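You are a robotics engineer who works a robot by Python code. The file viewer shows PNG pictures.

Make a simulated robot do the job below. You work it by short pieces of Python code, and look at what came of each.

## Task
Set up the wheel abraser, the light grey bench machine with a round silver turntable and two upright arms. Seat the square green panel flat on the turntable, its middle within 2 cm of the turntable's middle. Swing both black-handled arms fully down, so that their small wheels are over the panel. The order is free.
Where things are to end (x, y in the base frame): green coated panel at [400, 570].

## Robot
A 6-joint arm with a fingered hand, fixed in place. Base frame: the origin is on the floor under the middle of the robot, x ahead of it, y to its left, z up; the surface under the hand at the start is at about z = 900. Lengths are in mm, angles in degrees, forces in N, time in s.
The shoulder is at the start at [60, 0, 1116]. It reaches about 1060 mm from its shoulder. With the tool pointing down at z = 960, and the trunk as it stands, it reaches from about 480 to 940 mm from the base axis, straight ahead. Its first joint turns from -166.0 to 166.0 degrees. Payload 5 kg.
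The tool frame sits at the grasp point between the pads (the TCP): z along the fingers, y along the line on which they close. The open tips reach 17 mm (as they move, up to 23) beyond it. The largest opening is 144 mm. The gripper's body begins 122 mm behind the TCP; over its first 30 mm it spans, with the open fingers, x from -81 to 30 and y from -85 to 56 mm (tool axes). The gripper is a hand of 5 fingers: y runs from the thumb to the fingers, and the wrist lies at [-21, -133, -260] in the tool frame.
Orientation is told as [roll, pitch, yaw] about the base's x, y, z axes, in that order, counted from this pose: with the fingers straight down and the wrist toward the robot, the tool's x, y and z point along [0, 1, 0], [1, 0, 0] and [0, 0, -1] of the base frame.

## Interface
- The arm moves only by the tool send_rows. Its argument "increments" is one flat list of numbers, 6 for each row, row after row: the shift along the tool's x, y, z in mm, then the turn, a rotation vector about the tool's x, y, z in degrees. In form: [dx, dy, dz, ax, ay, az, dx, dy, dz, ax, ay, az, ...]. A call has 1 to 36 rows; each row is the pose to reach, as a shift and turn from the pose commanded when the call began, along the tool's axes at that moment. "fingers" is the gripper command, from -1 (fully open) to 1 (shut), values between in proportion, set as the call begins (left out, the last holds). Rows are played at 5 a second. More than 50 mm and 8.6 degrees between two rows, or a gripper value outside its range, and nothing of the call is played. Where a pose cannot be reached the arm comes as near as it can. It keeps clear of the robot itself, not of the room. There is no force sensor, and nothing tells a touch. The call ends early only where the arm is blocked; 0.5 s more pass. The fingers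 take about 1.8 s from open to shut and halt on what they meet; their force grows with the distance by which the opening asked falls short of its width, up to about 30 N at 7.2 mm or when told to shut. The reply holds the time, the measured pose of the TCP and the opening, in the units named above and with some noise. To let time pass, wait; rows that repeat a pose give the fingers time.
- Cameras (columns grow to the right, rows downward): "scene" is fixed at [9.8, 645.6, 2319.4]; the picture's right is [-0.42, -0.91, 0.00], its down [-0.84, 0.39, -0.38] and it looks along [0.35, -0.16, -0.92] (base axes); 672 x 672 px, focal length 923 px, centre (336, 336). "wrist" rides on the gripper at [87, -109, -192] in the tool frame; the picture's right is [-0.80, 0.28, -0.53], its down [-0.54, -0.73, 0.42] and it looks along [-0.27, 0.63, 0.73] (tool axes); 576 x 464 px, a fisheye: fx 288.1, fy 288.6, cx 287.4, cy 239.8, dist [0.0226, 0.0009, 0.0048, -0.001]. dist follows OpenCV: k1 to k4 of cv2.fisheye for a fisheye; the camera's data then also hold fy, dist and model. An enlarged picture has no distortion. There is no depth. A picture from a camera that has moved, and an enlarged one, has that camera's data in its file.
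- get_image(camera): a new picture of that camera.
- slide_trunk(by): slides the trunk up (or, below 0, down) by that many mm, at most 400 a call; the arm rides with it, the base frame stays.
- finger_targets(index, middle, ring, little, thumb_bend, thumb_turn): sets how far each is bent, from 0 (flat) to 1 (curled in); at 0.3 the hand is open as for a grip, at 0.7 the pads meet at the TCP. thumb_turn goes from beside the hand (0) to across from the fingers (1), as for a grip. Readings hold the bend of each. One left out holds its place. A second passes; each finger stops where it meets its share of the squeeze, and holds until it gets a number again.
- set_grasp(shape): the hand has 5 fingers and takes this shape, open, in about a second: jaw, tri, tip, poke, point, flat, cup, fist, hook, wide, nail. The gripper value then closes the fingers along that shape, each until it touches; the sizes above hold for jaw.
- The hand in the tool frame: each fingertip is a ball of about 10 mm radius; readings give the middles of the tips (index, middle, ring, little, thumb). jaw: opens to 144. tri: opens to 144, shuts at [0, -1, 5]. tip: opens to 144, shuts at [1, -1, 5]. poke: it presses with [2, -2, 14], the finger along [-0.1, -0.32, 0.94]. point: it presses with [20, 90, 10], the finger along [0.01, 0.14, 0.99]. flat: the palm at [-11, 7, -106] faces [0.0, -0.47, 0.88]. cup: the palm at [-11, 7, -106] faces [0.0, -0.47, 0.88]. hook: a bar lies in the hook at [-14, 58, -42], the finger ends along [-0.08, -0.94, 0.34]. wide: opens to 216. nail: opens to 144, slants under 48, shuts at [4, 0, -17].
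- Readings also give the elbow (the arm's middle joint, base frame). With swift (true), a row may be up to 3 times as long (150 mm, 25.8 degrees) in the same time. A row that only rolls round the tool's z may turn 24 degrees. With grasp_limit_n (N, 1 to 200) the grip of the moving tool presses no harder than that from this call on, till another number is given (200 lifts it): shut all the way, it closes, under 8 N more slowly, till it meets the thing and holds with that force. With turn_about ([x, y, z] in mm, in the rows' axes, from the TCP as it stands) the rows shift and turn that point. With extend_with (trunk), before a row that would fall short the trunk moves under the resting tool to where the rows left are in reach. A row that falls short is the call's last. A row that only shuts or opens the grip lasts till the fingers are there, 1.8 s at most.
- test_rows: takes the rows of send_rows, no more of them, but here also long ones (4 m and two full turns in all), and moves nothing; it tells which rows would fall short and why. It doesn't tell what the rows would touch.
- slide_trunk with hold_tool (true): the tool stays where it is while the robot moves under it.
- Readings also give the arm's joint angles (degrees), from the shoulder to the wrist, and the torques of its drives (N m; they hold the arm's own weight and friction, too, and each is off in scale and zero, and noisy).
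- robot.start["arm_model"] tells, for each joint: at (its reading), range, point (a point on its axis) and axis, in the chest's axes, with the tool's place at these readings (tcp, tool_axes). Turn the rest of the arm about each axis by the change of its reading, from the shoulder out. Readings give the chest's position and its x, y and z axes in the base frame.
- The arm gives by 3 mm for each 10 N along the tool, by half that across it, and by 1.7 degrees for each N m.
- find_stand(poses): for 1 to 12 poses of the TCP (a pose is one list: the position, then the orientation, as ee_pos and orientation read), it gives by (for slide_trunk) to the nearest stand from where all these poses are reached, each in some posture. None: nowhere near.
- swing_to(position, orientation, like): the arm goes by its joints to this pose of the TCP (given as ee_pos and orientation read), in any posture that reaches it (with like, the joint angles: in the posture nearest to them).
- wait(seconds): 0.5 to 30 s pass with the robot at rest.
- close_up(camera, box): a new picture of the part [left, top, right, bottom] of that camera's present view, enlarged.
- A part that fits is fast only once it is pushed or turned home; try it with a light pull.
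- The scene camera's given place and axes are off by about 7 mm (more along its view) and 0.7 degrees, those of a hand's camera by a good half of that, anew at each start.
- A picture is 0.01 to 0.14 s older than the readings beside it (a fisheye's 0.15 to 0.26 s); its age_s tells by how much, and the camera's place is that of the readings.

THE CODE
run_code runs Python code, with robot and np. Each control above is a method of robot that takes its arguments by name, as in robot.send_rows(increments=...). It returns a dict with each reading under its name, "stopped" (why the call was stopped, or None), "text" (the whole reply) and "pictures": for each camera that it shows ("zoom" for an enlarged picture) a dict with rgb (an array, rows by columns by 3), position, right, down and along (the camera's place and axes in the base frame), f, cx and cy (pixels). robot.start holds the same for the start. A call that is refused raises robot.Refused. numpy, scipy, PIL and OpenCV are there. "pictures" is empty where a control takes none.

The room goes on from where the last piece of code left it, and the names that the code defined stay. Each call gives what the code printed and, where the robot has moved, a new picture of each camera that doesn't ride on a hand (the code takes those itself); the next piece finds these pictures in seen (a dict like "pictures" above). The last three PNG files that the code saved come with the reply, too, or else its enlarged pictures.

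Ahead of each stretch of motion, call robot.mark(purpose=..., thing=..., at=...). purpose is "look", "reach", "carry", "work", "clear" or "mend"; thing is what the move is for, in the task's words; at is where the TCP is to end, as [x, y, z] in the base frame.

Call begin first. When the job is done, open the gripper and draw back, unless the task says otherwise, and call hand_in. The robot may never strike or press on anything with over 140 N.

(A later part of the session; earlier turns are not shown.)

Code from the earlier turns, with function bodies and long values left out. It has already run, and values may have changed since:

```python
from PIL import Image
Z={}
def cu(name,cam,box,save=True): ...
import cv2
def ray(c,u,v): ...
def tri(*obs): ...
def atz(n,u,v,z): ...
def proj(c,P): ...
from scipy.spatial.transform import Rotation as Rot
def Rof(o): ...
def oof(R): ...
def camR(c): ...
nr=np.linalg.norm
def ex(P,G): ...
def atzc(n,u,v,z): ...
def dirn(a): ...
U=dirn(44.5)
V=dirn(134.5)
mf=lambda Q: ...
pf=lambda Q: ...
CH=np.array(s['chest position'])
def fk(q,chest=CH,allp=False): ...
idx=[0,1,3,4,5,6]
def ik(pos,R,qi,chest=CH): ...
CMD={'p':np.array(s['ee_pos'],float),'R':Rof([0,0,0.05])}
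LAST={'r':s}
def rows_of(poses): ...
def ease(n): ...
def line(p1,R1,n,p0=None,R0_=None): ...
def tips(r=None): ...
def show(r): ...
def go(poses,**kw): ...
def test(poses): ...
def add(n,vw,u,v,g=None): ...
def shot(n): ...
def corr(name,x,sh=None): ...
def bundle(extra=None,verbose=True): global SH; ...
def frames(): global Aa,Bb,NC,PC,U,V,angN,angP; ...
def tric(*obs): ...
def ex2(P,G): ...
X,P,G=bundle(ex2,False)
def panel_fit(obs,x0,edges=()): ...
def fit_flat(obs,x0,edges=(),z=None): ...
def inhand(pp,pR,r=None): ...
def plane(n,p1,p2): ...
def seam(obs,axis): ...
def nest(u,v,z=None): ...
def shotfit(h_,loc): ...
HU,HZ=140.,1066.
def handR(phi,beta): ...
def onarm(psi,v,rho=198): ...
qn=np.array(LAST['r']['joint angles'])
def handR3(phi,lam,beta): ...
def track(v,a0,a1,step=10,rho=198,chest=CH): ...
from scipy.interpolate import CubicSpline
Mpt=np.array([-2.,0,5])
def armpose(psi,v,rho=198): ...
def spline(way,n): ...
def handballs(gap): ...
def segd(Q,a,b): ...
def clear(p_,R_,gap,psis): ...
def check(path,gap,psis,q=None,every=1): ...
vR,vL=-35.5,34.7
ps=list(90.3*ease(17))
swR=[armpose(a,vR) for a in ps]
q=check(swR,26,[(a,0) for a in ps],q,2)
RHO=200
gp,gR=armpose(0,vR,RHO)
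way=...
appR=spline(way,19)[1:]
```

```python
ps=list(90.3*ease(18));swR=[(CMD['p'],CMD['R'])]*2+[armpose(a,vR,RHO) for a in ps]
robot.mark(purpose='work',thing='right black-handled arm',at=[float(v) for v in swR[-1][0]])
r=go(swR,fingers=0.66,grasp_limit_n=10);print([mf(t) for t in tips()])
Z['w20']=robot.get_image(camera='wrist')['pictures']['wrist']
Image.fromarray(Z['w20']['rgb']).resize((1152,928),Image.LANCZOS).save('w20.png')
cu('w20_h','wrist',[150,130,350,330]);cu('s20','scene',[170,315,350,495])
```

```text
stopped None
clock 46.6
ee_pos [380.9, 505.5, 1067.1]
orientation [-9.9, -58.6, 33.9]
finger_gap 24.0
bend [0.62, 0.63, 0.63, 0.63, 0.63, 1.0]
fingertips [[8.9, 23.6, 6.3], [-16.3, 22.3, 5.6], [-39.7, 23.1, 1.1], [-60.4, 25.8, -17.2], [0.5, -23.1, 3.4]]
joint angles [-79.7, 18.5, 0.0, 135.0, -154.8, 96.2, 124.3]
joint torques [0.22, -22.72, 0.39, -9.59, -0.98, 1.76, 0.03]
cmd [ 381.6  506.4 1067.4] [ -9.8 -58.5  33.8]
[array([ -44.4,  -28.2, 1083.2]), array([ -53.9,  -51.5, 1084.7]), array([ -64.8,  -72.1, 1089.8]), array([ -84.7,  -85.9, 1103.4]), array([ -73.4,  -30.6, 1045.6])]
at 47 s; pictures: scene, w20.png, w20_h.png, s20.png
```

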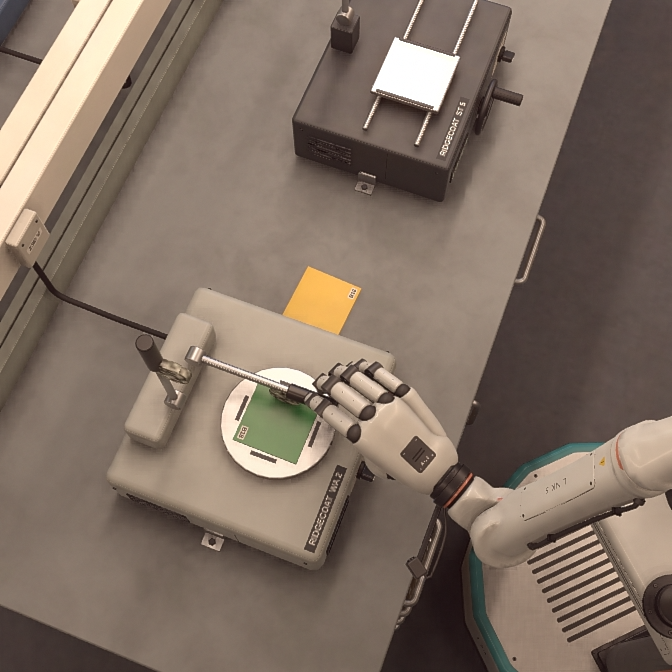

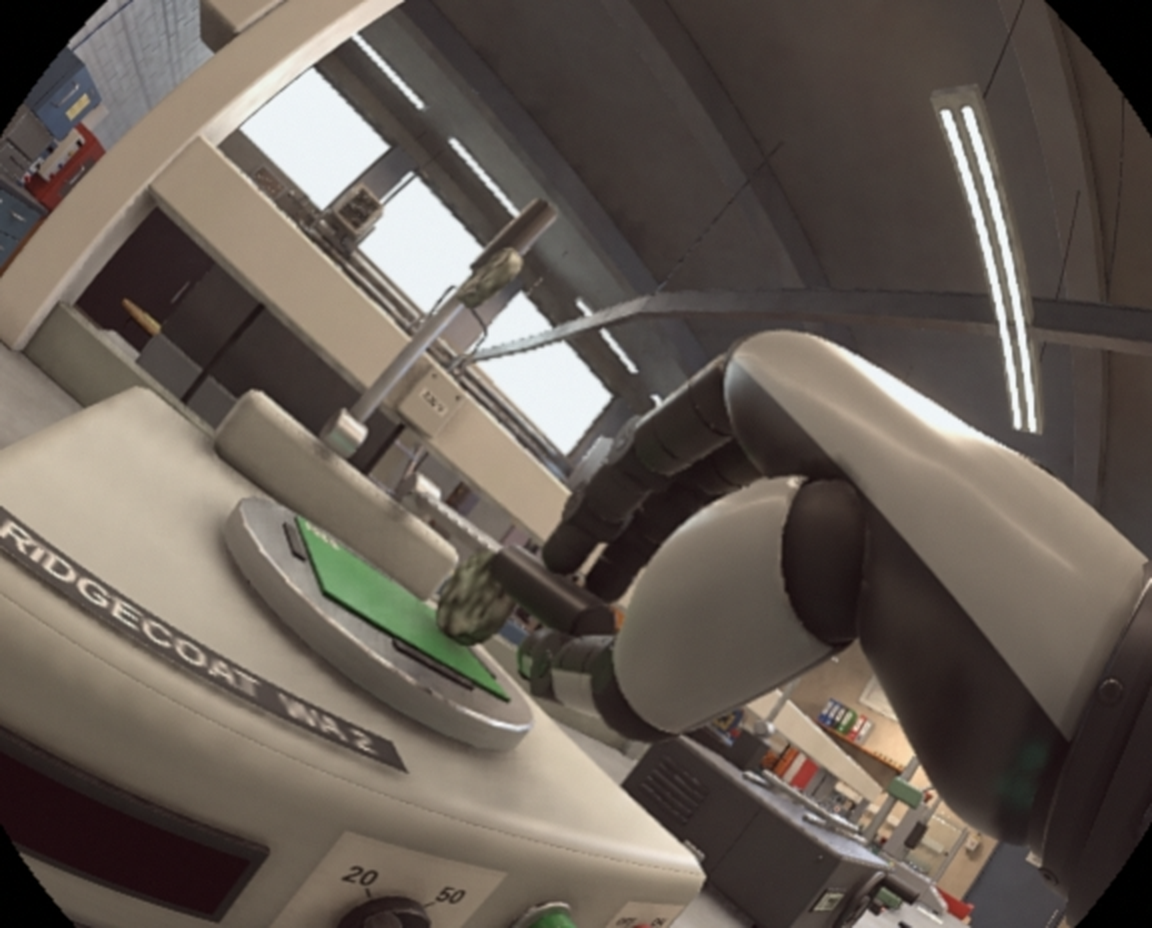

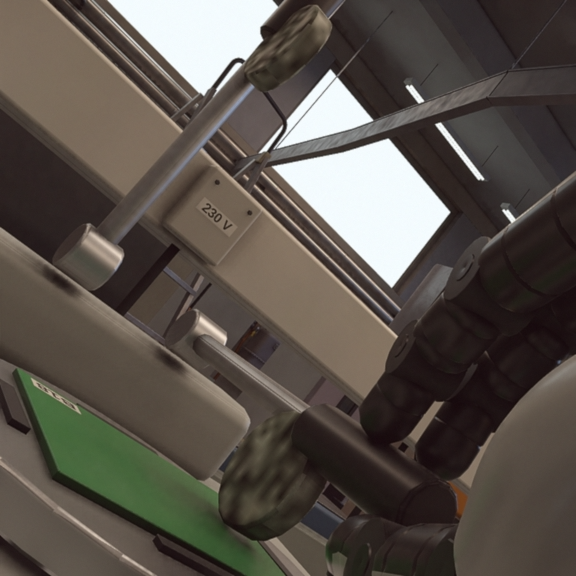

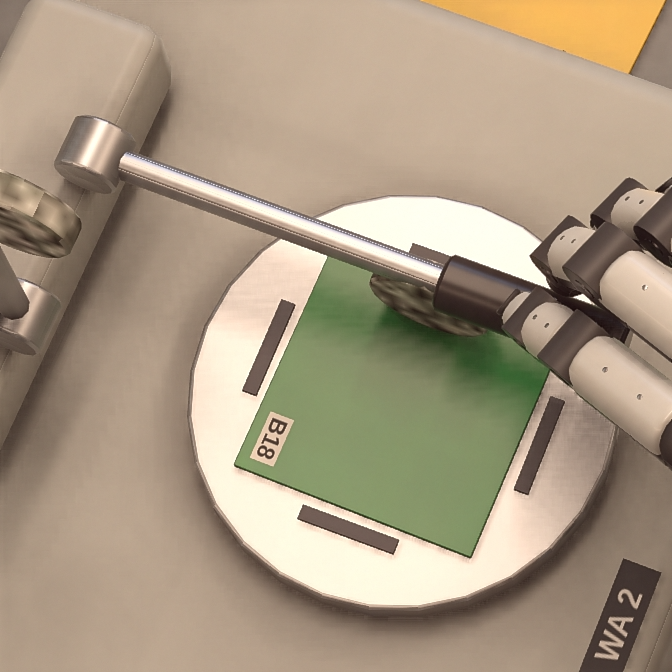

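```python
c=cu('w20_w','wrist',[200,260,290,350]);c=corr('w20_w',X);im=Z['w20_w']['rgb'].copy()
im=np.clip((im/255.)**0.7*255,0,255).astype(np.uint8)
Image.fromarray(im).resize((1152,1152),Image.LANCZOS).save('w20_w.png')
print(mf(c['position']))
print('panel corners',proj(c,[nest(a,b,1019.5) for a,b in((50,-50),(-50,-50),(-4.5,-28.5),(-4.5,-42))])*2)
print('wheel bottoms',proj(c,[nest(-4.5,-29,z) for z in(1019.5,1022,1025)])*2, 'centre',proj(c,[nest(-4.5,-29,1040)])*2)
print('handle',proj(c,[nest(u,-35.3,1066) for u in(-10,-45,-80)])*2)
```

```text
[-242.3  123.6 1067.8]
panel corners [[ 263.6  547.9]
 [ 723.7 1108.6]
 [ 292.1  702.9]
 [ 412.8  773.2]]
wheel bottoms [[296.7 705.6]
 [316.6 679.5]
 [340.4 648.3]] centre [[457.7 494.2]]
handle [[ 735.9  295. ]
 [ 948.3  458.6]
 [1216.   664.7]]
at 47 s; pictures: w20_w.png
```

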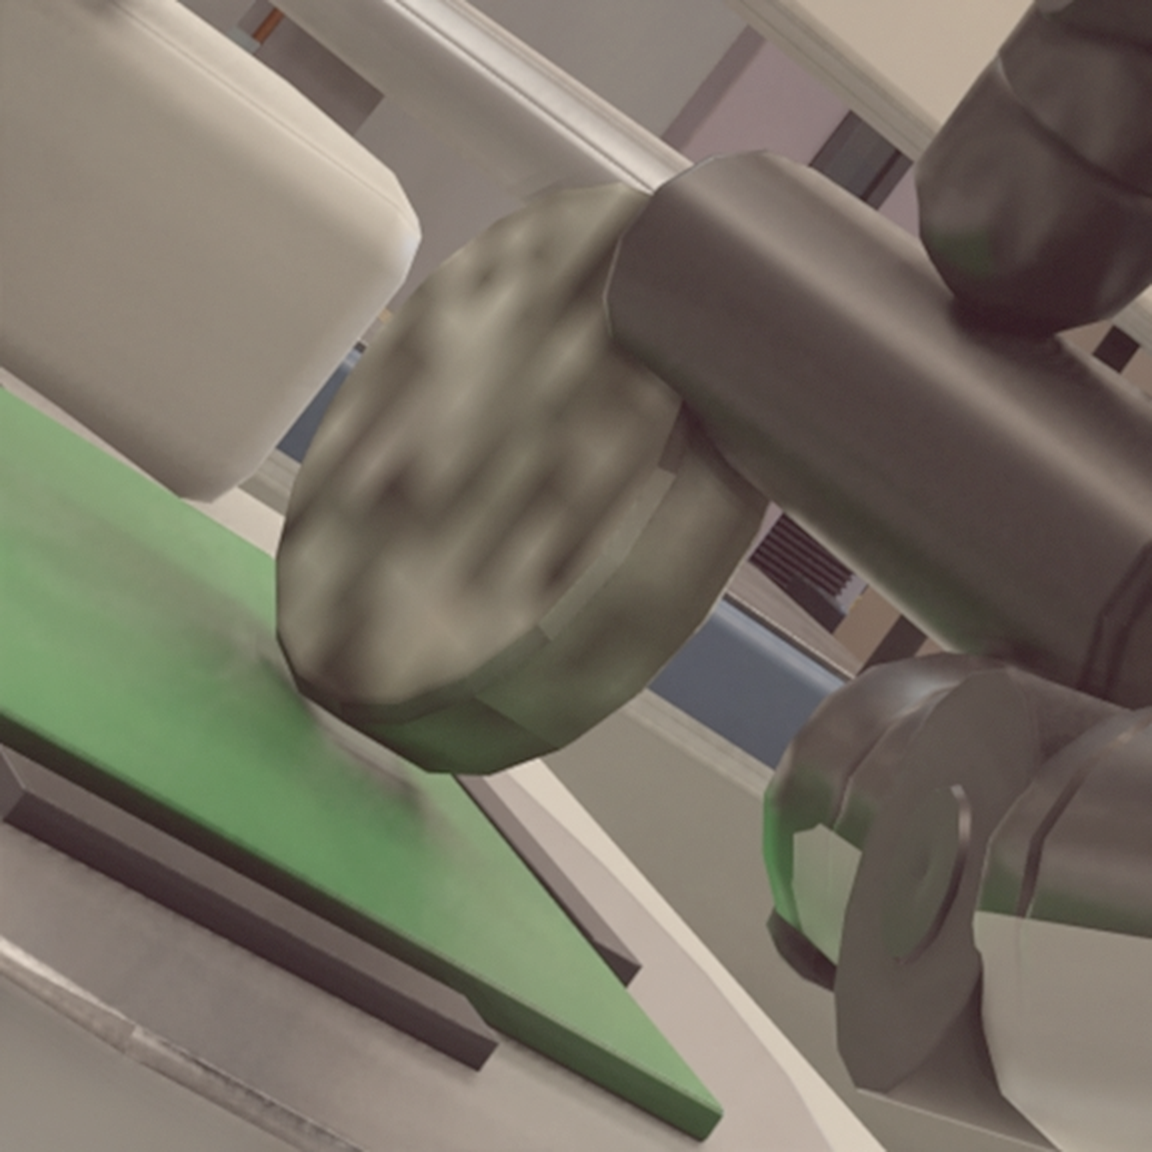

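```python
r=go([armpose(a,vR,RHO) for a in(91.0,91.5)]);print([mf(t) for t in tips()])
Z['w21']=robot.get_image(camera='wrist')['pictures']['wrist']
cu('w21_w','wrist',[200,260,290,350]);c=corr('w21_w',X);im=Z['w21_w']['rgb'].copy()
Image.fromarray(np.clip((im/255.)**0.7*255,0,255).astype(np.uint8)).resize((1152,1152),Image.LANCZOS).save('w21_w.png')
print('panel corners',proj(c,[nest(a,b,1019.5) for a,b in((50,-50),(-50,-50),(-4.5,-28.5),(-4.5,-42))])*2)
print('handle',proj(c,[nest(u,-35.3,1066) for u in(-10,-45,-80)])*2)
```

```text
stopped None
clock 47.5
ee_pos [378.3, 506.6, 1064.1]
orientation [-9.9, -58.8, 34.0]
finger_gap 24.6
bend [0.62, 0.63, 0.63, 0.63, 0.64, 1.0]
fingertips [[9.1, 25.1, 5.8], [-16.3, 22.3, 5.6], [-39.7, 23.1, 1.1], [-60.4, 25.8, -17.2], [0.5, -23.1, 3.4]]
joint angles [-79.7, 19.1, 0.0, 134.9, -155.1, 96.8, 124.6]
joint torques [0.45, -19.5, 0.68, -7.76, -0.59, 1.11, 0.01]
cmd [ 381.6  506.5 1063.2] [ -9.8 -58.5  33.8]
[array([ -45.1,  -25.3, 1081.8]), array([ -55. ,  -48.9, 1081.8]), array([ -65.8,  -69.5, 1086.8]), array([ -85.8,  -83.3, 1100.3]), array([ -74.4,  -28. , 1042.6])]
panel corners [[ 296.4  525.5]
 [ 765.4 1068.6]
 [ 332.7  671.8]
 [ 451.2  742.5]]
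handle [[ 771.   267.6]
 [ 986.1  424.8]
 [1256.5  622.4]]
at 47 s; pictures: scene, w21_w.png
```

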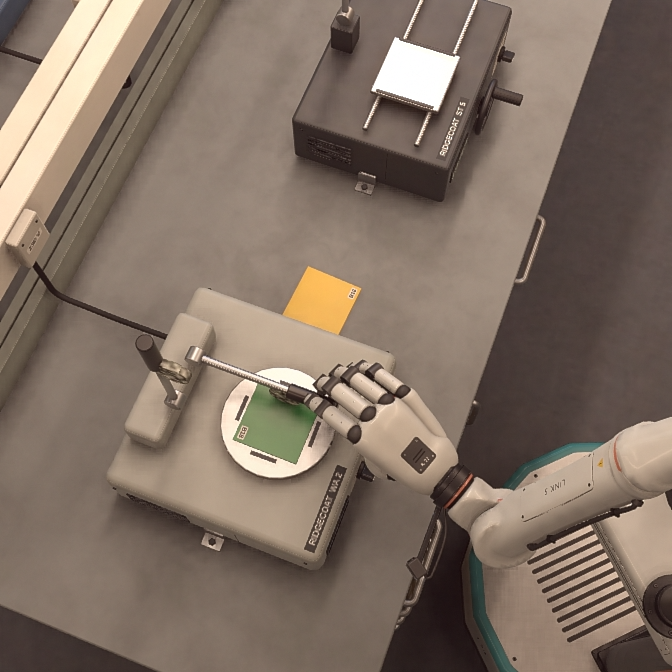

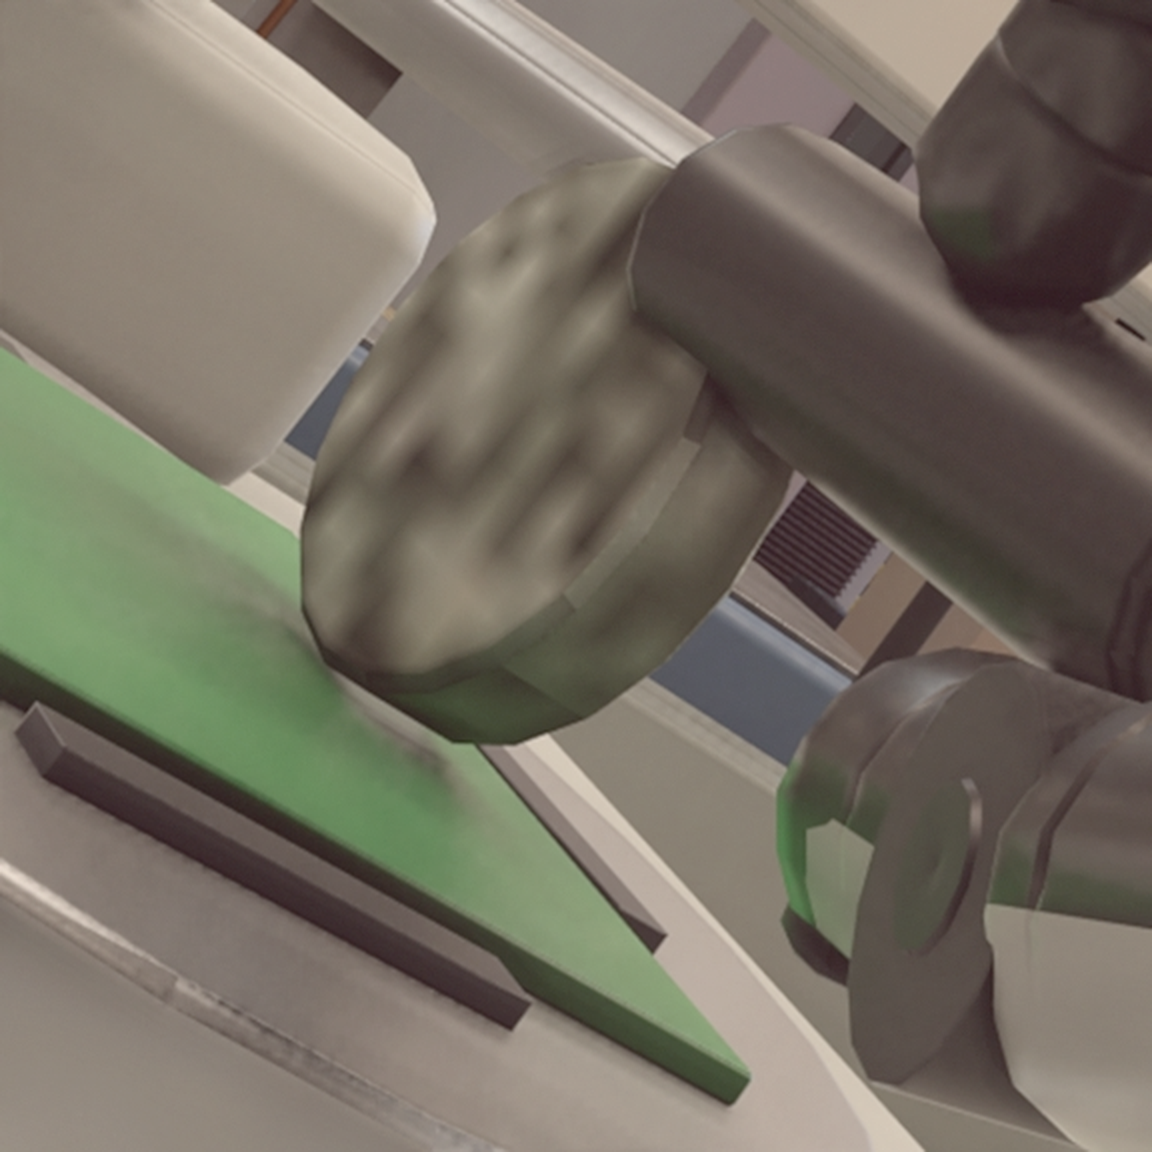

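```python
gp,gR=armpose(0,vL,RHO)
way=[(CMD['p'],CMD['R']),(nest(-82,-31,1070),handR3(56,-19,-6)),(nest(-88,-22,1120),handR3(50,-18,-6)),(nest(-58,-1,1210),handR3(38,-15,-6)),(nest(5,21,1282),handR3(26,-12,-6)),(nest(62,33,1312),handR3(20,-10,-6)),(nest(116,37,1316),gR),(gp+[0,0,22]-3*U,gR),(gp,gR)]
appL=spline(way,21);q=check(appL,[30,40,56]+[60]*18,(90,0))
ps=list(90.8*ease(18));swL=[armpose(a,vL,RHO) for a in ps];q=check(swL,26,[(90,a) for a in ps],q,2)
test(appL)
```

```text
0 [ -65.8  -31.9 1063.8] [ -80.   19.  135. -154.   96.  125.] 0 None {'R': (-5, 0), 'L': (158, 3), 'tt': (9, 24), 'm': (22, 25)}
1 [ -73.2  -31.6 1065.8] [ -81.   18.  136. -154.   96.  124.] 0 (8, np.float64(0.3)) {'R': (1, 0), 'L': (160, 3), 'tt': (8, 24), 'm': (20, 25)}
2 [ -83.2  -30.8 1071. ] [ -82.   16.  137. -152.   95.  123.] 0 (11, np.float64(0.7)) {'R': (12, 0), 'L': (161, 3), 'tt': (15, 24), 'm': (19, 25)}
3 [ -89.9  -28.7 1083.8] [ -82.   12.  138. -149.   91.  122.] 0 (15, np.float64(1.6)) {'R': (19, 24), 'L': (161, 3), 'tt': (29, 24), 'm': (33, 25)}
4 [ -90.1  -24.7 1105.7] [ -83.    7.  137. -143.   85.  118.] 0 (22, np.float64(2.6)) {'R': (20, 24), 'L': (151, 1), 'tt': (48, 24), 'm': (57, 25)}
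5 [ -85.6  -19.5 1132.6] [ -82.    2.  135. -137.   76.  113.] 0 (28, np.float64(3.3)) {'R': (27, 24), 'L': (138, 1), 'tt': (73, 24), 'm': (86, 25)}
6 [ -79.1  -13.7 1159.6] [ -81.   -2.  131. -129.   69.  107.] 0 (28, np.float64(3.5)) {'R': (48, 24), 'L': (125, 1), 'tt': (99, 24), 'm': (116, 25)}
7 [ -69.9   -7.3 1185.9] [ -80.   -4.  126. -120.   62.   99.] 0 (29, np.float64(3.7)) {'R': (73, 24), 'L': (114, 1), 'tt': (125, 24), 'm': (144, 24)}
8 [ -56.8   -0.5 1212. ] [ -79.   -4.  120. -110.   57.   89.] 0 (30, np.float64(3.9)) {'R': (100, 24), 'L': (103, 0), 'tt': (153, 24), 'm': (172, 24)}
9 [ -39.2    6.8 1238.1] [-77.  -3. 112. -98.  53.  77.] 0 (32, np.float64(4.2)) {'R': (129, 24), 'L': (89, 0), 'tt': (181, 24), 'm': (200, 24)}
10 [ -17.6   14.3 1262.5] [-76.   1. 102. -86.  52.  64.] 0 (33, np.float64(4.2)) {'R': (157, 24), 'L': (79, 0), 'tt': (208, 24), 'm': (227, 24)}
11 [   6.6   21.4 1283.2] [-74.   5.  92. -75.  53.  50.] 0 (33, np.float64(3.9)) {'R': (181, 24), 'L': (68, 1), 'tt': (231, 24), 'm': (250, 24)}
12 [  32.3   27.9 1299. ] [-72.  11.  81. -66.  56.  39.] 0 (31, np.float64(3.4)) {'R': (200, 24), 'L': (49, 0), 'tt': (249, 24), 'm': (268, 24)}
13 [  59.5   32.7 1311.1] [-70.  17.  70. -60.  60.  30.] 0 (30, np.float64(2.5)) {'R': (217, 24), 'L': (33, 0), 'tt': (262, 24), 'm': (281, 24)}
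14 [  87.2   35.5 1319.2] [-69.  23.  59. -57.  64.  23.] 0 (29, np.float64(1.5)) {'R': (230, 24), 'L': (30, 0), 'tt': (271, 24), 'm': (290, 24)}
15 [ 110.9   36.8 1318.1] [-68.  29.  50. -56.  67.  18.] 0 (24, np.float64(0.7)) {'R': (229, 24), 'L': (28, 0), 'tt': (271, 24), 'm': (290, 24)}
16 [ 127.6   37.4 1306.6] [-68.  32.  47. -55.  66.  18.] 0 (20, np.float64(0.1)) {'R': (219, 24), 'L': (22, 0), 'tt': (260, 24), 'm': (278, 24)}
17 [ 135.9   37.5 1292. ] [-67.  33.  48. -55.  65.  19.] 0 (17, np.float64(0.0)) {'R': (205, 24), 'L': (18, 0), 'tt': (246, 24), 'm': (264, 24)}
18 [ 138.2   37.5 1280.2] [-67.  33.  50. -55.  63.  21.] 0 (12, np.float64(0.0)) {'R': (194, 24), 'L': (16, 24), 'tt': (234, 24), 'm': (252, 24)}
19 [ 138.7   37.5 1272.9] [-67.  33.  51. -55.  62.  22.] 0 (7, np.float64(0.0)) {'R': (187, 24), 'L': (11, 24), 'tt': (227, 24), 'm': (244, 24)}
20 [ 138.8   37.5 1270.4] [-67.  33.  52. -55.  61.  23.] 0 (2, np.float64(0.0)) {'R': (185, 24), 'L': (8, 24), 'tt': (224, 24), 'm': (242, 24)}
0 [ 136.4   37.5 1270.4] [-67.  32.  53. -56.  61.  24.] 0 None {'R': (189, 24), 'L': (0, 24), 'tt': (231, 24), 'm': (247, 24)}
2 [ 117.4   37.6 1269.2] [-69.  26.  63. -60.  56.  32.] 0 (12, np.float64(1.5)) {'R': (187, 24), 'L': (0, 24), 'tt': (227, 24), 'm': (245, 24)}
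4 [  82.4   37.7 1262.2] [-71.  18.  78. -71.  51.  47.] 0 (20, np.float64(2.5)) {'R': (179, 24), 'L': (1, 24), 'tt': (218, 24), 'm': (237, 24)}
6 [  38.3   37.8 1243.3] [-75.  10.  94. -89.  50.  68.] 0 (25, np.float64(3.2)) {'R': (157, 24), 'L': (1, 24), 'tt': (197, 24), 'm': (216, 24)}
8 [  -4.9   37.9 1210. ] [ -79.    6.  109. -109.   57.   88.] 0 (28, np.float64(3.5)) {'R': (123, 24), 'L': (1, 24), 'tt': (162, 24), 'm': (181, 24)}
10 [ -37.6   38.  1166.4] [ -83.    6.  120. -125.   68.  103.] 0 (27, np.float64(3.4)) {'R': (87, 24), 'L': (0, 24), 'tt': (116, 24), 'm': (135, 24)}
12 [ -55.9   38.1 1122. ] [ -86.   12.  126. -137.   82.  112.] 0 (23, np.float64(2.9)) {'R': (59, 24), 'L': (-1, 24), 'tt': (70, 24), 'm': (87, 25)}
14 [ -62.4   38.2 1087. ] [ -87.   19.  127. -144.   92.  117.] 0 (16, np.float64(2.0)) {'R': (33, 12), 'L': (-2, 24), 'tt': (35, 24), 'm': (49, 25)}
16 [ -63.3   38.2 1068. ] [ -88.   23.  127. -148.   98.  119.] 0 (7, np.float64(0.9)) {'R': (19, 18), 'L': (-3, 24), 'tt': (15, 24), 'm': (28, 25)}
17 [ -63.3   38.2 1065.6] [ -88.   23.  127. -148.   98.  119.] 0 (2, np.float64(0.0)) {'R': (17, 18), 'L': (-3, 24), 'tt': (13, 24), 'm': (26, 25)}
every row is in reach
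fingertips at the last pose, as now bent (base frame): [[492.0, 720.0, 1271.0], [505.0, 698.0, 1273.0], [517.0, 679.0, 1281.0], [526.0, 662.0, 1302.0], [461.0, 684.0, 1258.0]]
at 47 s; pictures: scene
```

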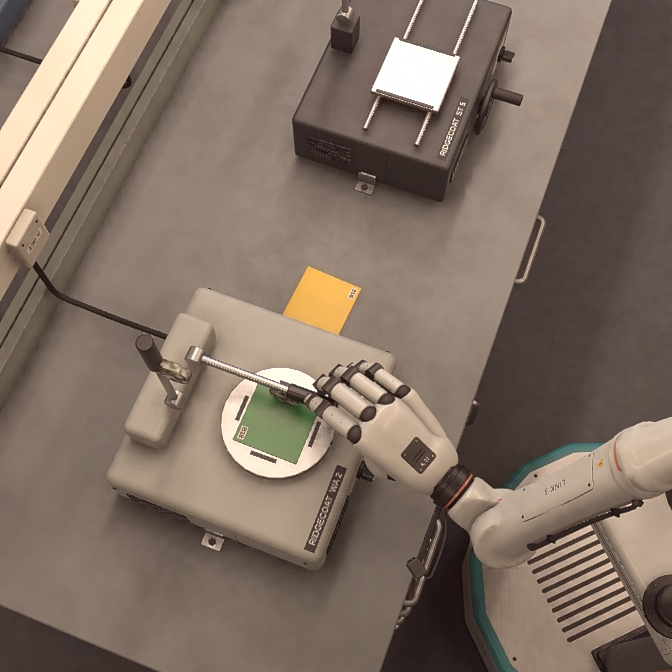

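```python
robot.mark(purpose='reach',thing='left black-handled arm',at=[float(v) for v in gp])
pth=[(CMD['p']+[0,0,3],CMD['R'])]+[(p_+[0,0,max(0,3-i)],R_) for i,(p_,R_) in enumerate(appL)]
r=go(pth,fingers=0.19);print([mf(t) for t in tips()])
Z['w22']=robot.get_image(camera='wrist')['pictures']['wrist']
cu('w22_h','wrist',[200,220,380,400]);cu('s22','scene',[170,315,350,495])
print(proj(corr('w22_h',X),[nest(140.4,vL,z) for z in(1286,1266,1216)]))
```

```text
stopped None
clock 52.2
ee_pos [478.2, 697.2, 1271.0]
orientation [-8.0, -19.0, 38.4]
finger_gap 57.3
bend [0.54, 0.54, 0.53, 0.54, 0.55, 1.0]
fingertips [[8.0, 38.3, 5.6], [-16.3, 39.3, 6.4], [-38.6, 39.5, 1.2], [-59.5, 42.0, -17.0], [-0.5, -41.0, 3.6]]
joint angles [-67.1, 31.8, 0.0, 52.5, -55.1, 60.9, 23.0]
joint torques [-0.08, -36.88, 0.15, -16.39, -1.87, -2.37, 0.27]
cmd [ 476.4  697.9 1270.4] [ -8.  -18.9  38.4]
[array([ 178.5,   38.6, 1277.2]), array([ 175.9,   14.6, 1279.9]), array([ 171.1,   -6.4, 1287.8]), array([ 164.7,  -23.9, 1308.4]), array([ 102. ,   38.8, 1254.3])]
[[312.9 213.6]
 [263.9 245.9]
 [156.4 316.8]]
at 52 s; pictures: scene, w22_h.png, s22.png
```

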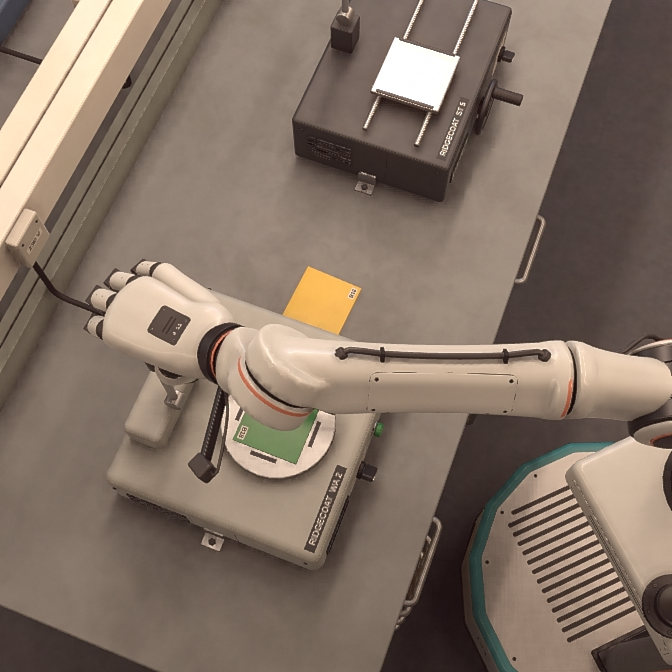

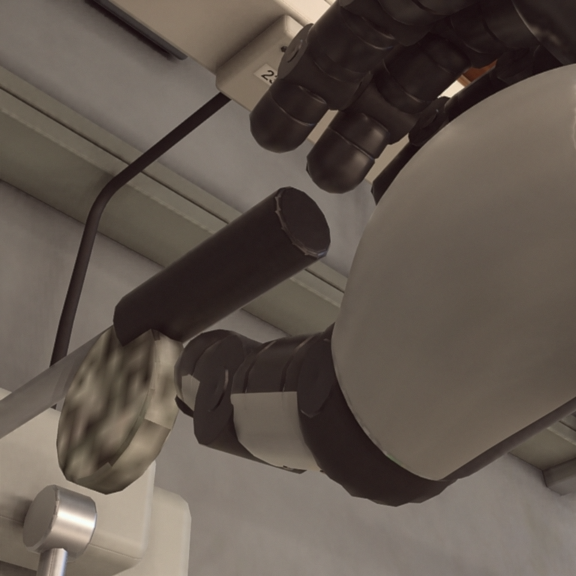

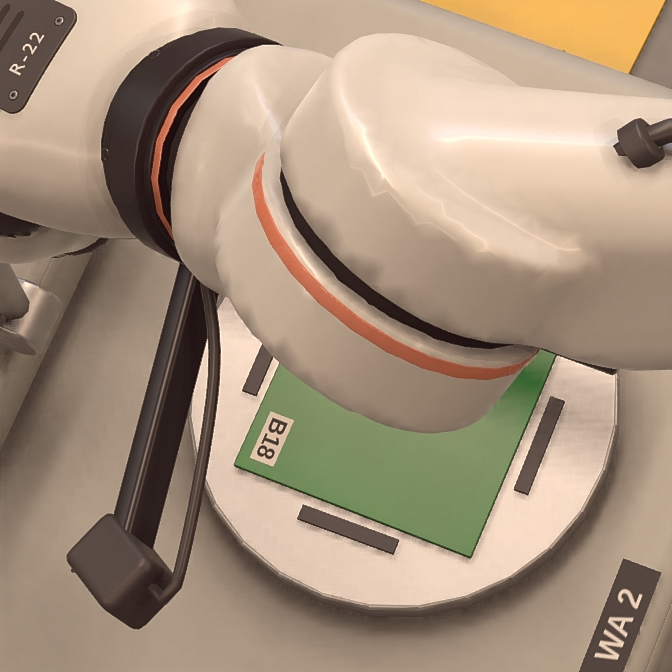

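```python
ps=list(91.1*ease(18));swL=[(CMD['p'],CMD['R'])]*2+[armpose(a,vL,RHO) for a in ps]
robot.mark(purpose='work',thing='left black-handled arm',at=[float(v) for v in swL[-1][0]])
r=go(swL,fingers=0.66,grasp_limit_n=10);print([mf(t) for t in tips()])
Z['w23']=robot.get_image(camera='wrist')['pictures']['wrist']
cu('s23','scene',[160,325,350,515]);cu('w23_w','wrist',[200,250,320,370]);c=corr('w23_w',X);im=Z['w23_w']['rgb'].copy()
Image.fromarray(np.clip((im/255.)**0.7*255,0,255).astype(np.uint8)).resize((1152,1152),Image.LANCZOS).save('w23_w.png')
print('panel',proj(c,[nest(a,b,1019.5) for a,b in((-50,50),(-50,-50),(-4.5,41.5),(-4.5,28))])*2)
print('handle',proj(c,[nest(u,vL,1066) for u in(-10,-45,-80)])*2)
```

```text
stopped None
clock 57.7
ee_pos [330.8, 556.2, 1065.2]
orientation [-9.5, -58.8, 33.6]
finger_gap 24.2
bend [0.62, 0.63, 0.63, 0.63, 0.63, 1.0]
fingertips [[9.3, 24.8, 6.1], [-16.4, 22.5, 5.8], [-39.3, 23.3, 0.5], [-61.3, 24.0, -16.6], [0.8, -24.5, 3.4]]
joint angles [-87.7, 23.3, 0.0, 127.3, -148.0, 98.5, 119.1]
joint torques [0.52, -22.98, 0.13, -8.8, -0.86, 1.14, 0.08]
cmd [ 332.2  556.4 1064.6] [ -9.8 -58.5  33.8]
[array([ -43.9,   43.4, 1082.5]), array([ -53.7,   19.6, 1082.9]), array([ -65. ,   -0.4, 1088.2]), array([ -85.5,  -15.6, 1099.5]), array([ -73.9,   41.2, 1042.4])]
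panel [[ 360.   760.8]
 [ 981.9 1104. ]
 [ 255.9  585.5]
 [ 344.4  637.5]]
handle [[580.4 285. ]
 [738.5 402.2]
 [937.3 549.7]]
at 58 s; pictures: scene, s23.png, w23_w.png
```

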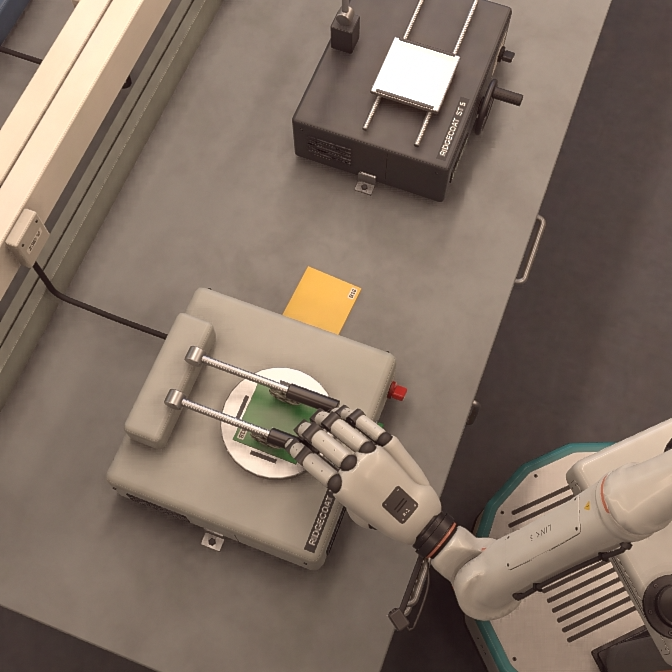

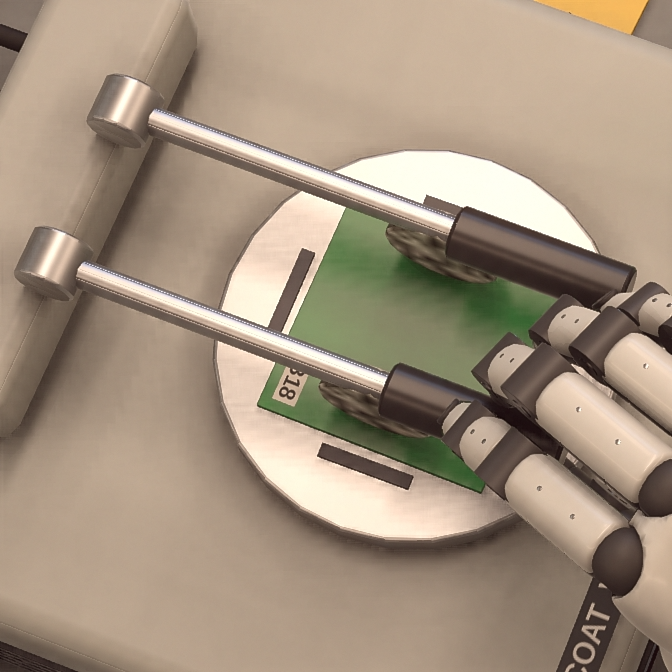

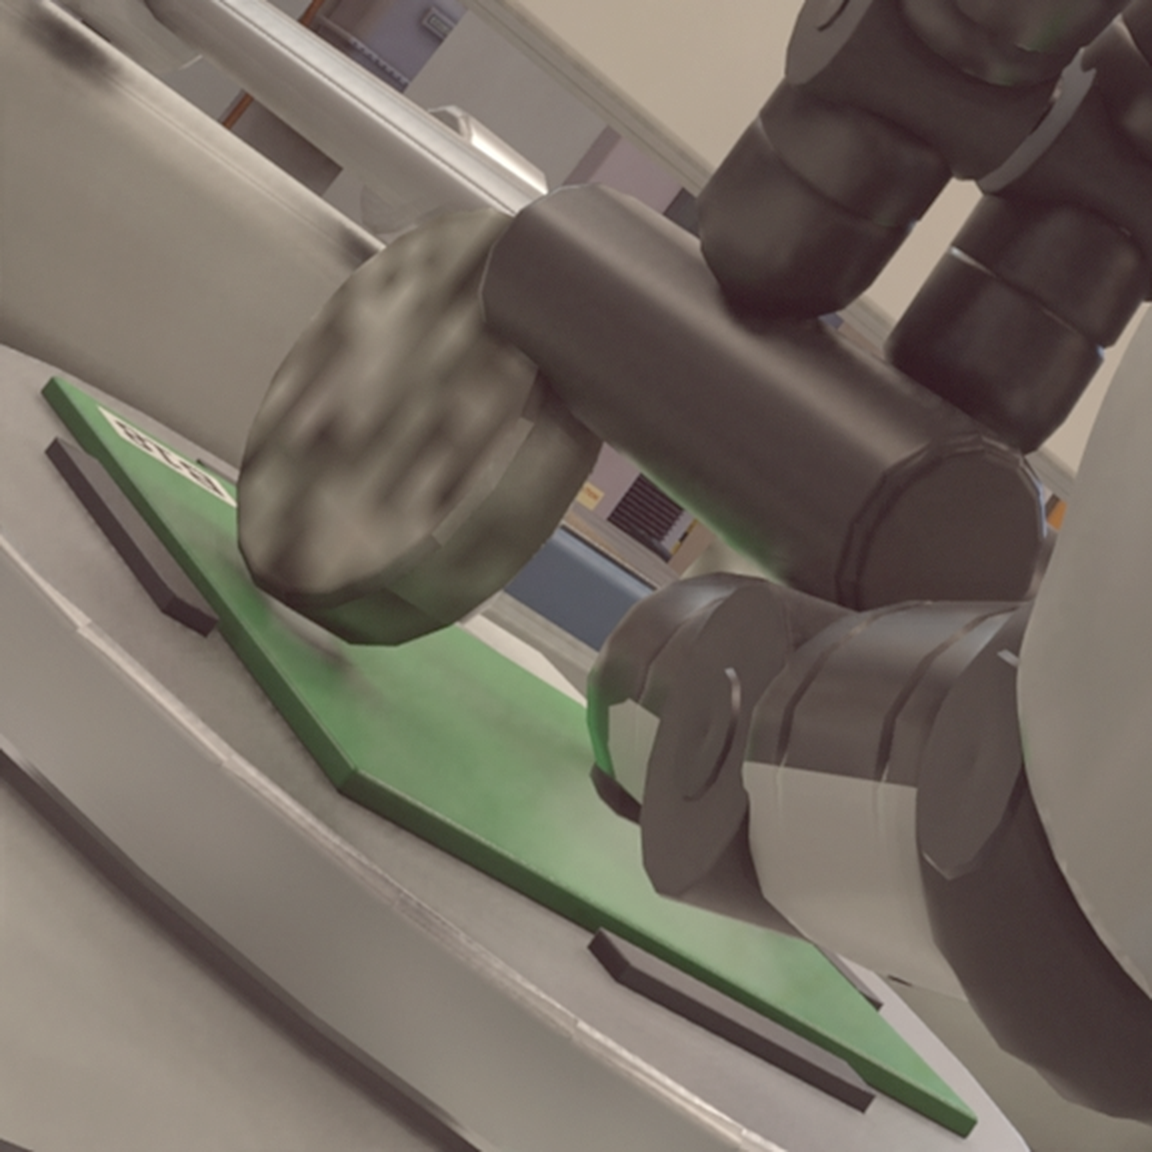

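```python
pts_=[(-71,38,1068,57),(-84,38,1071,57),(-98,38,1081,56),(-112,37,1099,54),(-126,36,1123,52),(-139,34,1149,49),(-150,32,1174,46),(-159,31,1195,44),(-165,30,1210,42.5),(-168,30,1218,42),(-169,30,1220,42)]
out=[(nest(u,v,z),handR3(f,-19,-6)) for u,v,z,f in pts_]
q=check(out,[min(144,24+16*(i+1)) for i in range(len(out))],(90,90))
t=robot.test_rows(increments=rows_of(out))['text'];print(t)
ok=all(min(v[0] for v in clear(p_,R_,min(144,24+16*(i+1)),(90,90)).values())>=0 for i,(p_,R_) in enumerate(out))
if ok and t.startswith('every row'):
    robot.mark(purpose='clear',thing='left black-handled arm',at=[float(v) for v in out[-1][0]])
    r=go(out,fingers=-1)
    cu('s24','scene',[140,300,420,580]);Z['w24']=robot.get_image(camera='wrist')['pictures']['wrist'];cu('w24_a','wrist',[60,180,330,450])
```

```text
0 [ -71.   38. 1068.] [ -88.   23.  128. -147.   99.  119.] 0 None {'R': (23, 12), 'L': (3, 0), 'tt': (11, 24), 'm': (22, 25)}
1 [ -84.   38. 1071.] [ -90.   21.  130. -146.   99.  118.] 0 (13, np.float64(0.0)) {'R': (30, 12), 'L': (12, 0), 'tt': (18, 24), 'm': (18, 25)}
2 [ -98.   38. 1081.] [ -91.   18.  131. -144.   98.  117.] 0 (17, np.float64(1.0)) {'R': (44, 12), 'L': (28, 0), 'tt': (36, 24), 'm': (28, 24)}
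3 [-112.   37. 1099.] [ -92.   13.  133. -140.   95.  113.] 0 (23, np.float64(2.0)) {'R': (66, 12), 'L': (48, 24), 'tt': (58, 24), 'm': (42, 24)}
4 [-126.   36. 1123.] [ -94.    7.  134. -136.   92.  109.] 0 (28, np.float64(2.0)) {'R': (91, 24), 'L': (68, 24), 'tt': (84, 24), 'm': (67, 24)}
5 [-139.   34. 1149.] [ -95.    1.  134. -130.   88.  103.] 0 (29, np.float64(3.0)) {'R': (110, 24), 'L': (90, 24), 'tt': (113, 24), 'm': (96, 24)}
6 [-150.   32. 1174.] [ -95.   -5.  133. -124.   84.   96.] 0 (27, np.float64(3.0)) {'R': (130, 24), 'L': (113, 24), 'tt': (141, 24), 'm': (124, 24)}
7 [-159.   31. 1195.] [ -96.   -8.  132. -119.   83.   90.] 0 (23, np.float64(2.0)) {'R': (148, 24), 'L': (133, 24), 'tt': (164, 24), 'm': (148, 24)}
8 [-165.   30. 1210.] [ -96.  -11.  130. -116.   82.   85.] 0 (16, np.float64(1.5)) {'R': (161, 24), 'L': (147, 24), 'tt': (180, 24), 'm': (166, 24)}
9 [-168.   30. 1218.] [ -97.  -12.  130. -115.   82.   83.] 0 (9, np.float64(0.5)) {'R': (168, 24), 'L': (154, 24), 'tt': (188, 24), 'm': (175, 24)}
10 [-169.   30. 1220.] [ -97.  -12.  130. -115.   82.   83.] 0 (2, np.float64(0.0)) {'R': (169, 24), 'L': (156, 24), 'tt': (191, 24), 'm': (178, 24)}
every row is in reach
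fingertips at the last pose, as now bent (base frame): [[278.0, 495.0, 1231.0], [287.0, 472.0, 1233.0], [295.0, 451.0, 1241.0], [294.0, 429.0, 1259.0], [252.0, 466.0, 1200.0]]
stopped None
clock 60.8
ee_pos [261.7, 475.3, 1219.1]
orientation [-13.8, -43.9, 37.0]
finger_gap 137.2
bend [0.31, 0.3, 0.3, 0.32, 0.33, 0.98]
fingertips [[8.2, 81.3, 4.9], [-16.1, 81.5, 5.8], [-39.2, 82.6, 0.3], [-61.5, 77.3, -24.9], [0.3, -83.1, 3.4]]
joint angles [-97.0, -12.3, 0.0, 130.1, -115.1, 82.3, 83.2]
joint torques [0.66, -14.86, 0.49, -14.7, -3.06, 0.14, 0.24]
cmd [ 262.8  476.2 1220. ] [-13.7 -43.7  36.8]
at 61 s; pictures: scene, s24.png, w24_a.png
```

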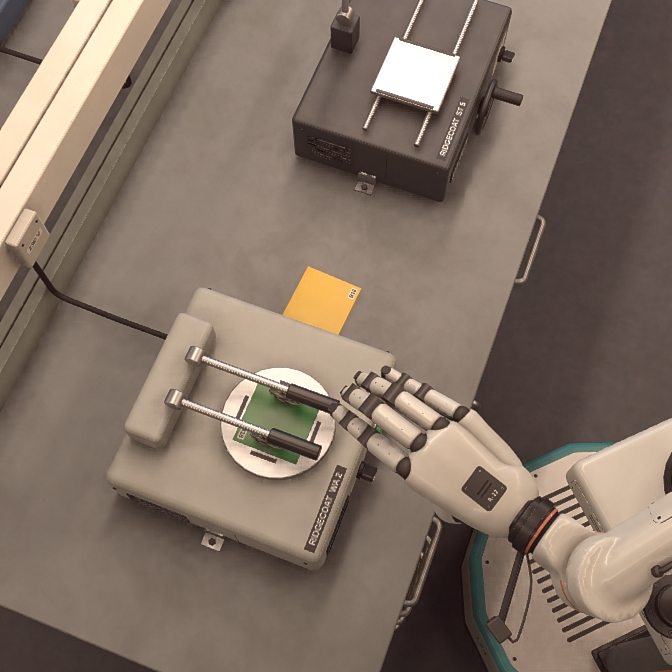

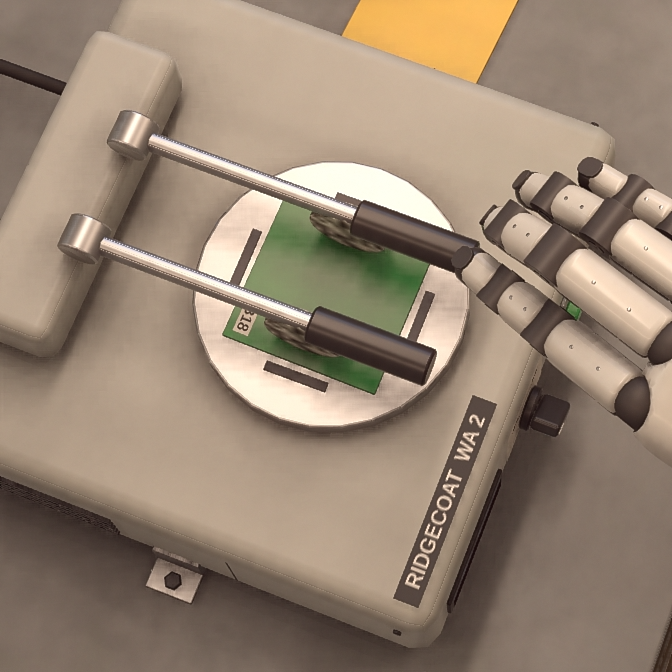

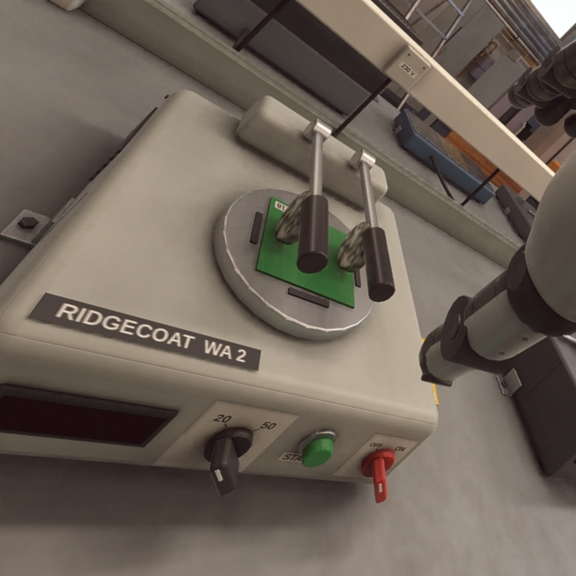

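```python
cu('w24_b','wrist',[175,265,275,365]);cu('w24_k','wrist',[150,340,290,440])
c=corr('w24_b',X);im=Z['w24_b']['rgb'].copy()
for Q in [nest(-80,vL,1066),nest(-80,vR,1066),nest(-50,50,1019.5),nest(-50,-50,1019.5),nest(50,50,1019.5)]:
    cv2.drawMarker(im,tuple(int(round(a)) for a in proj(c,Q)[0]),(255,0,0),cv2.MARKER_CROSS,10,1)
Image.fromarray(im).save('w24_b.png')
print('left end',mf(tric(('s24',430,367),('w24_a',311,262))[0]),'panel corner',mf(atzc('s24',223,336,1019)),mf(atzc('s24',376,394,1019)))
```

```text
left end [ -79.2   34.1 1064.4] panel corner [  50.1   50.3 1019. ] [ -49.7   50.3 1019. ]
at 64 s; pictures: w24_k.png, w24_b.png
```

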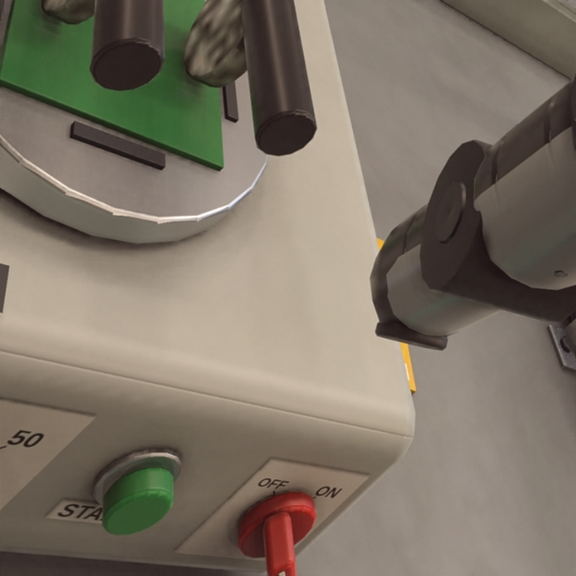

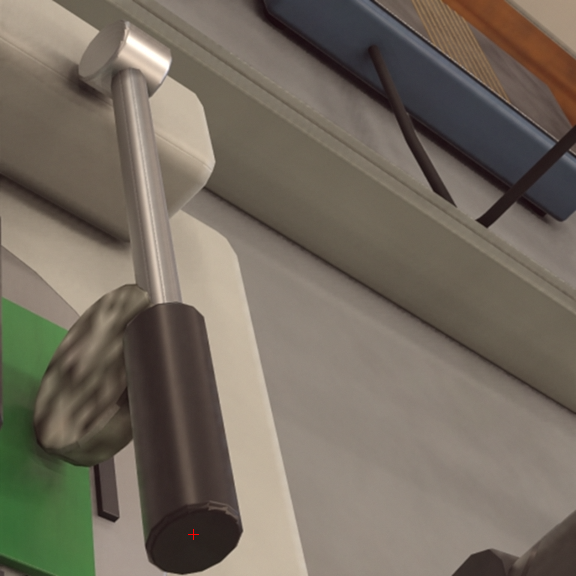

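Request:
hand_in()

```text
Handed in.
```

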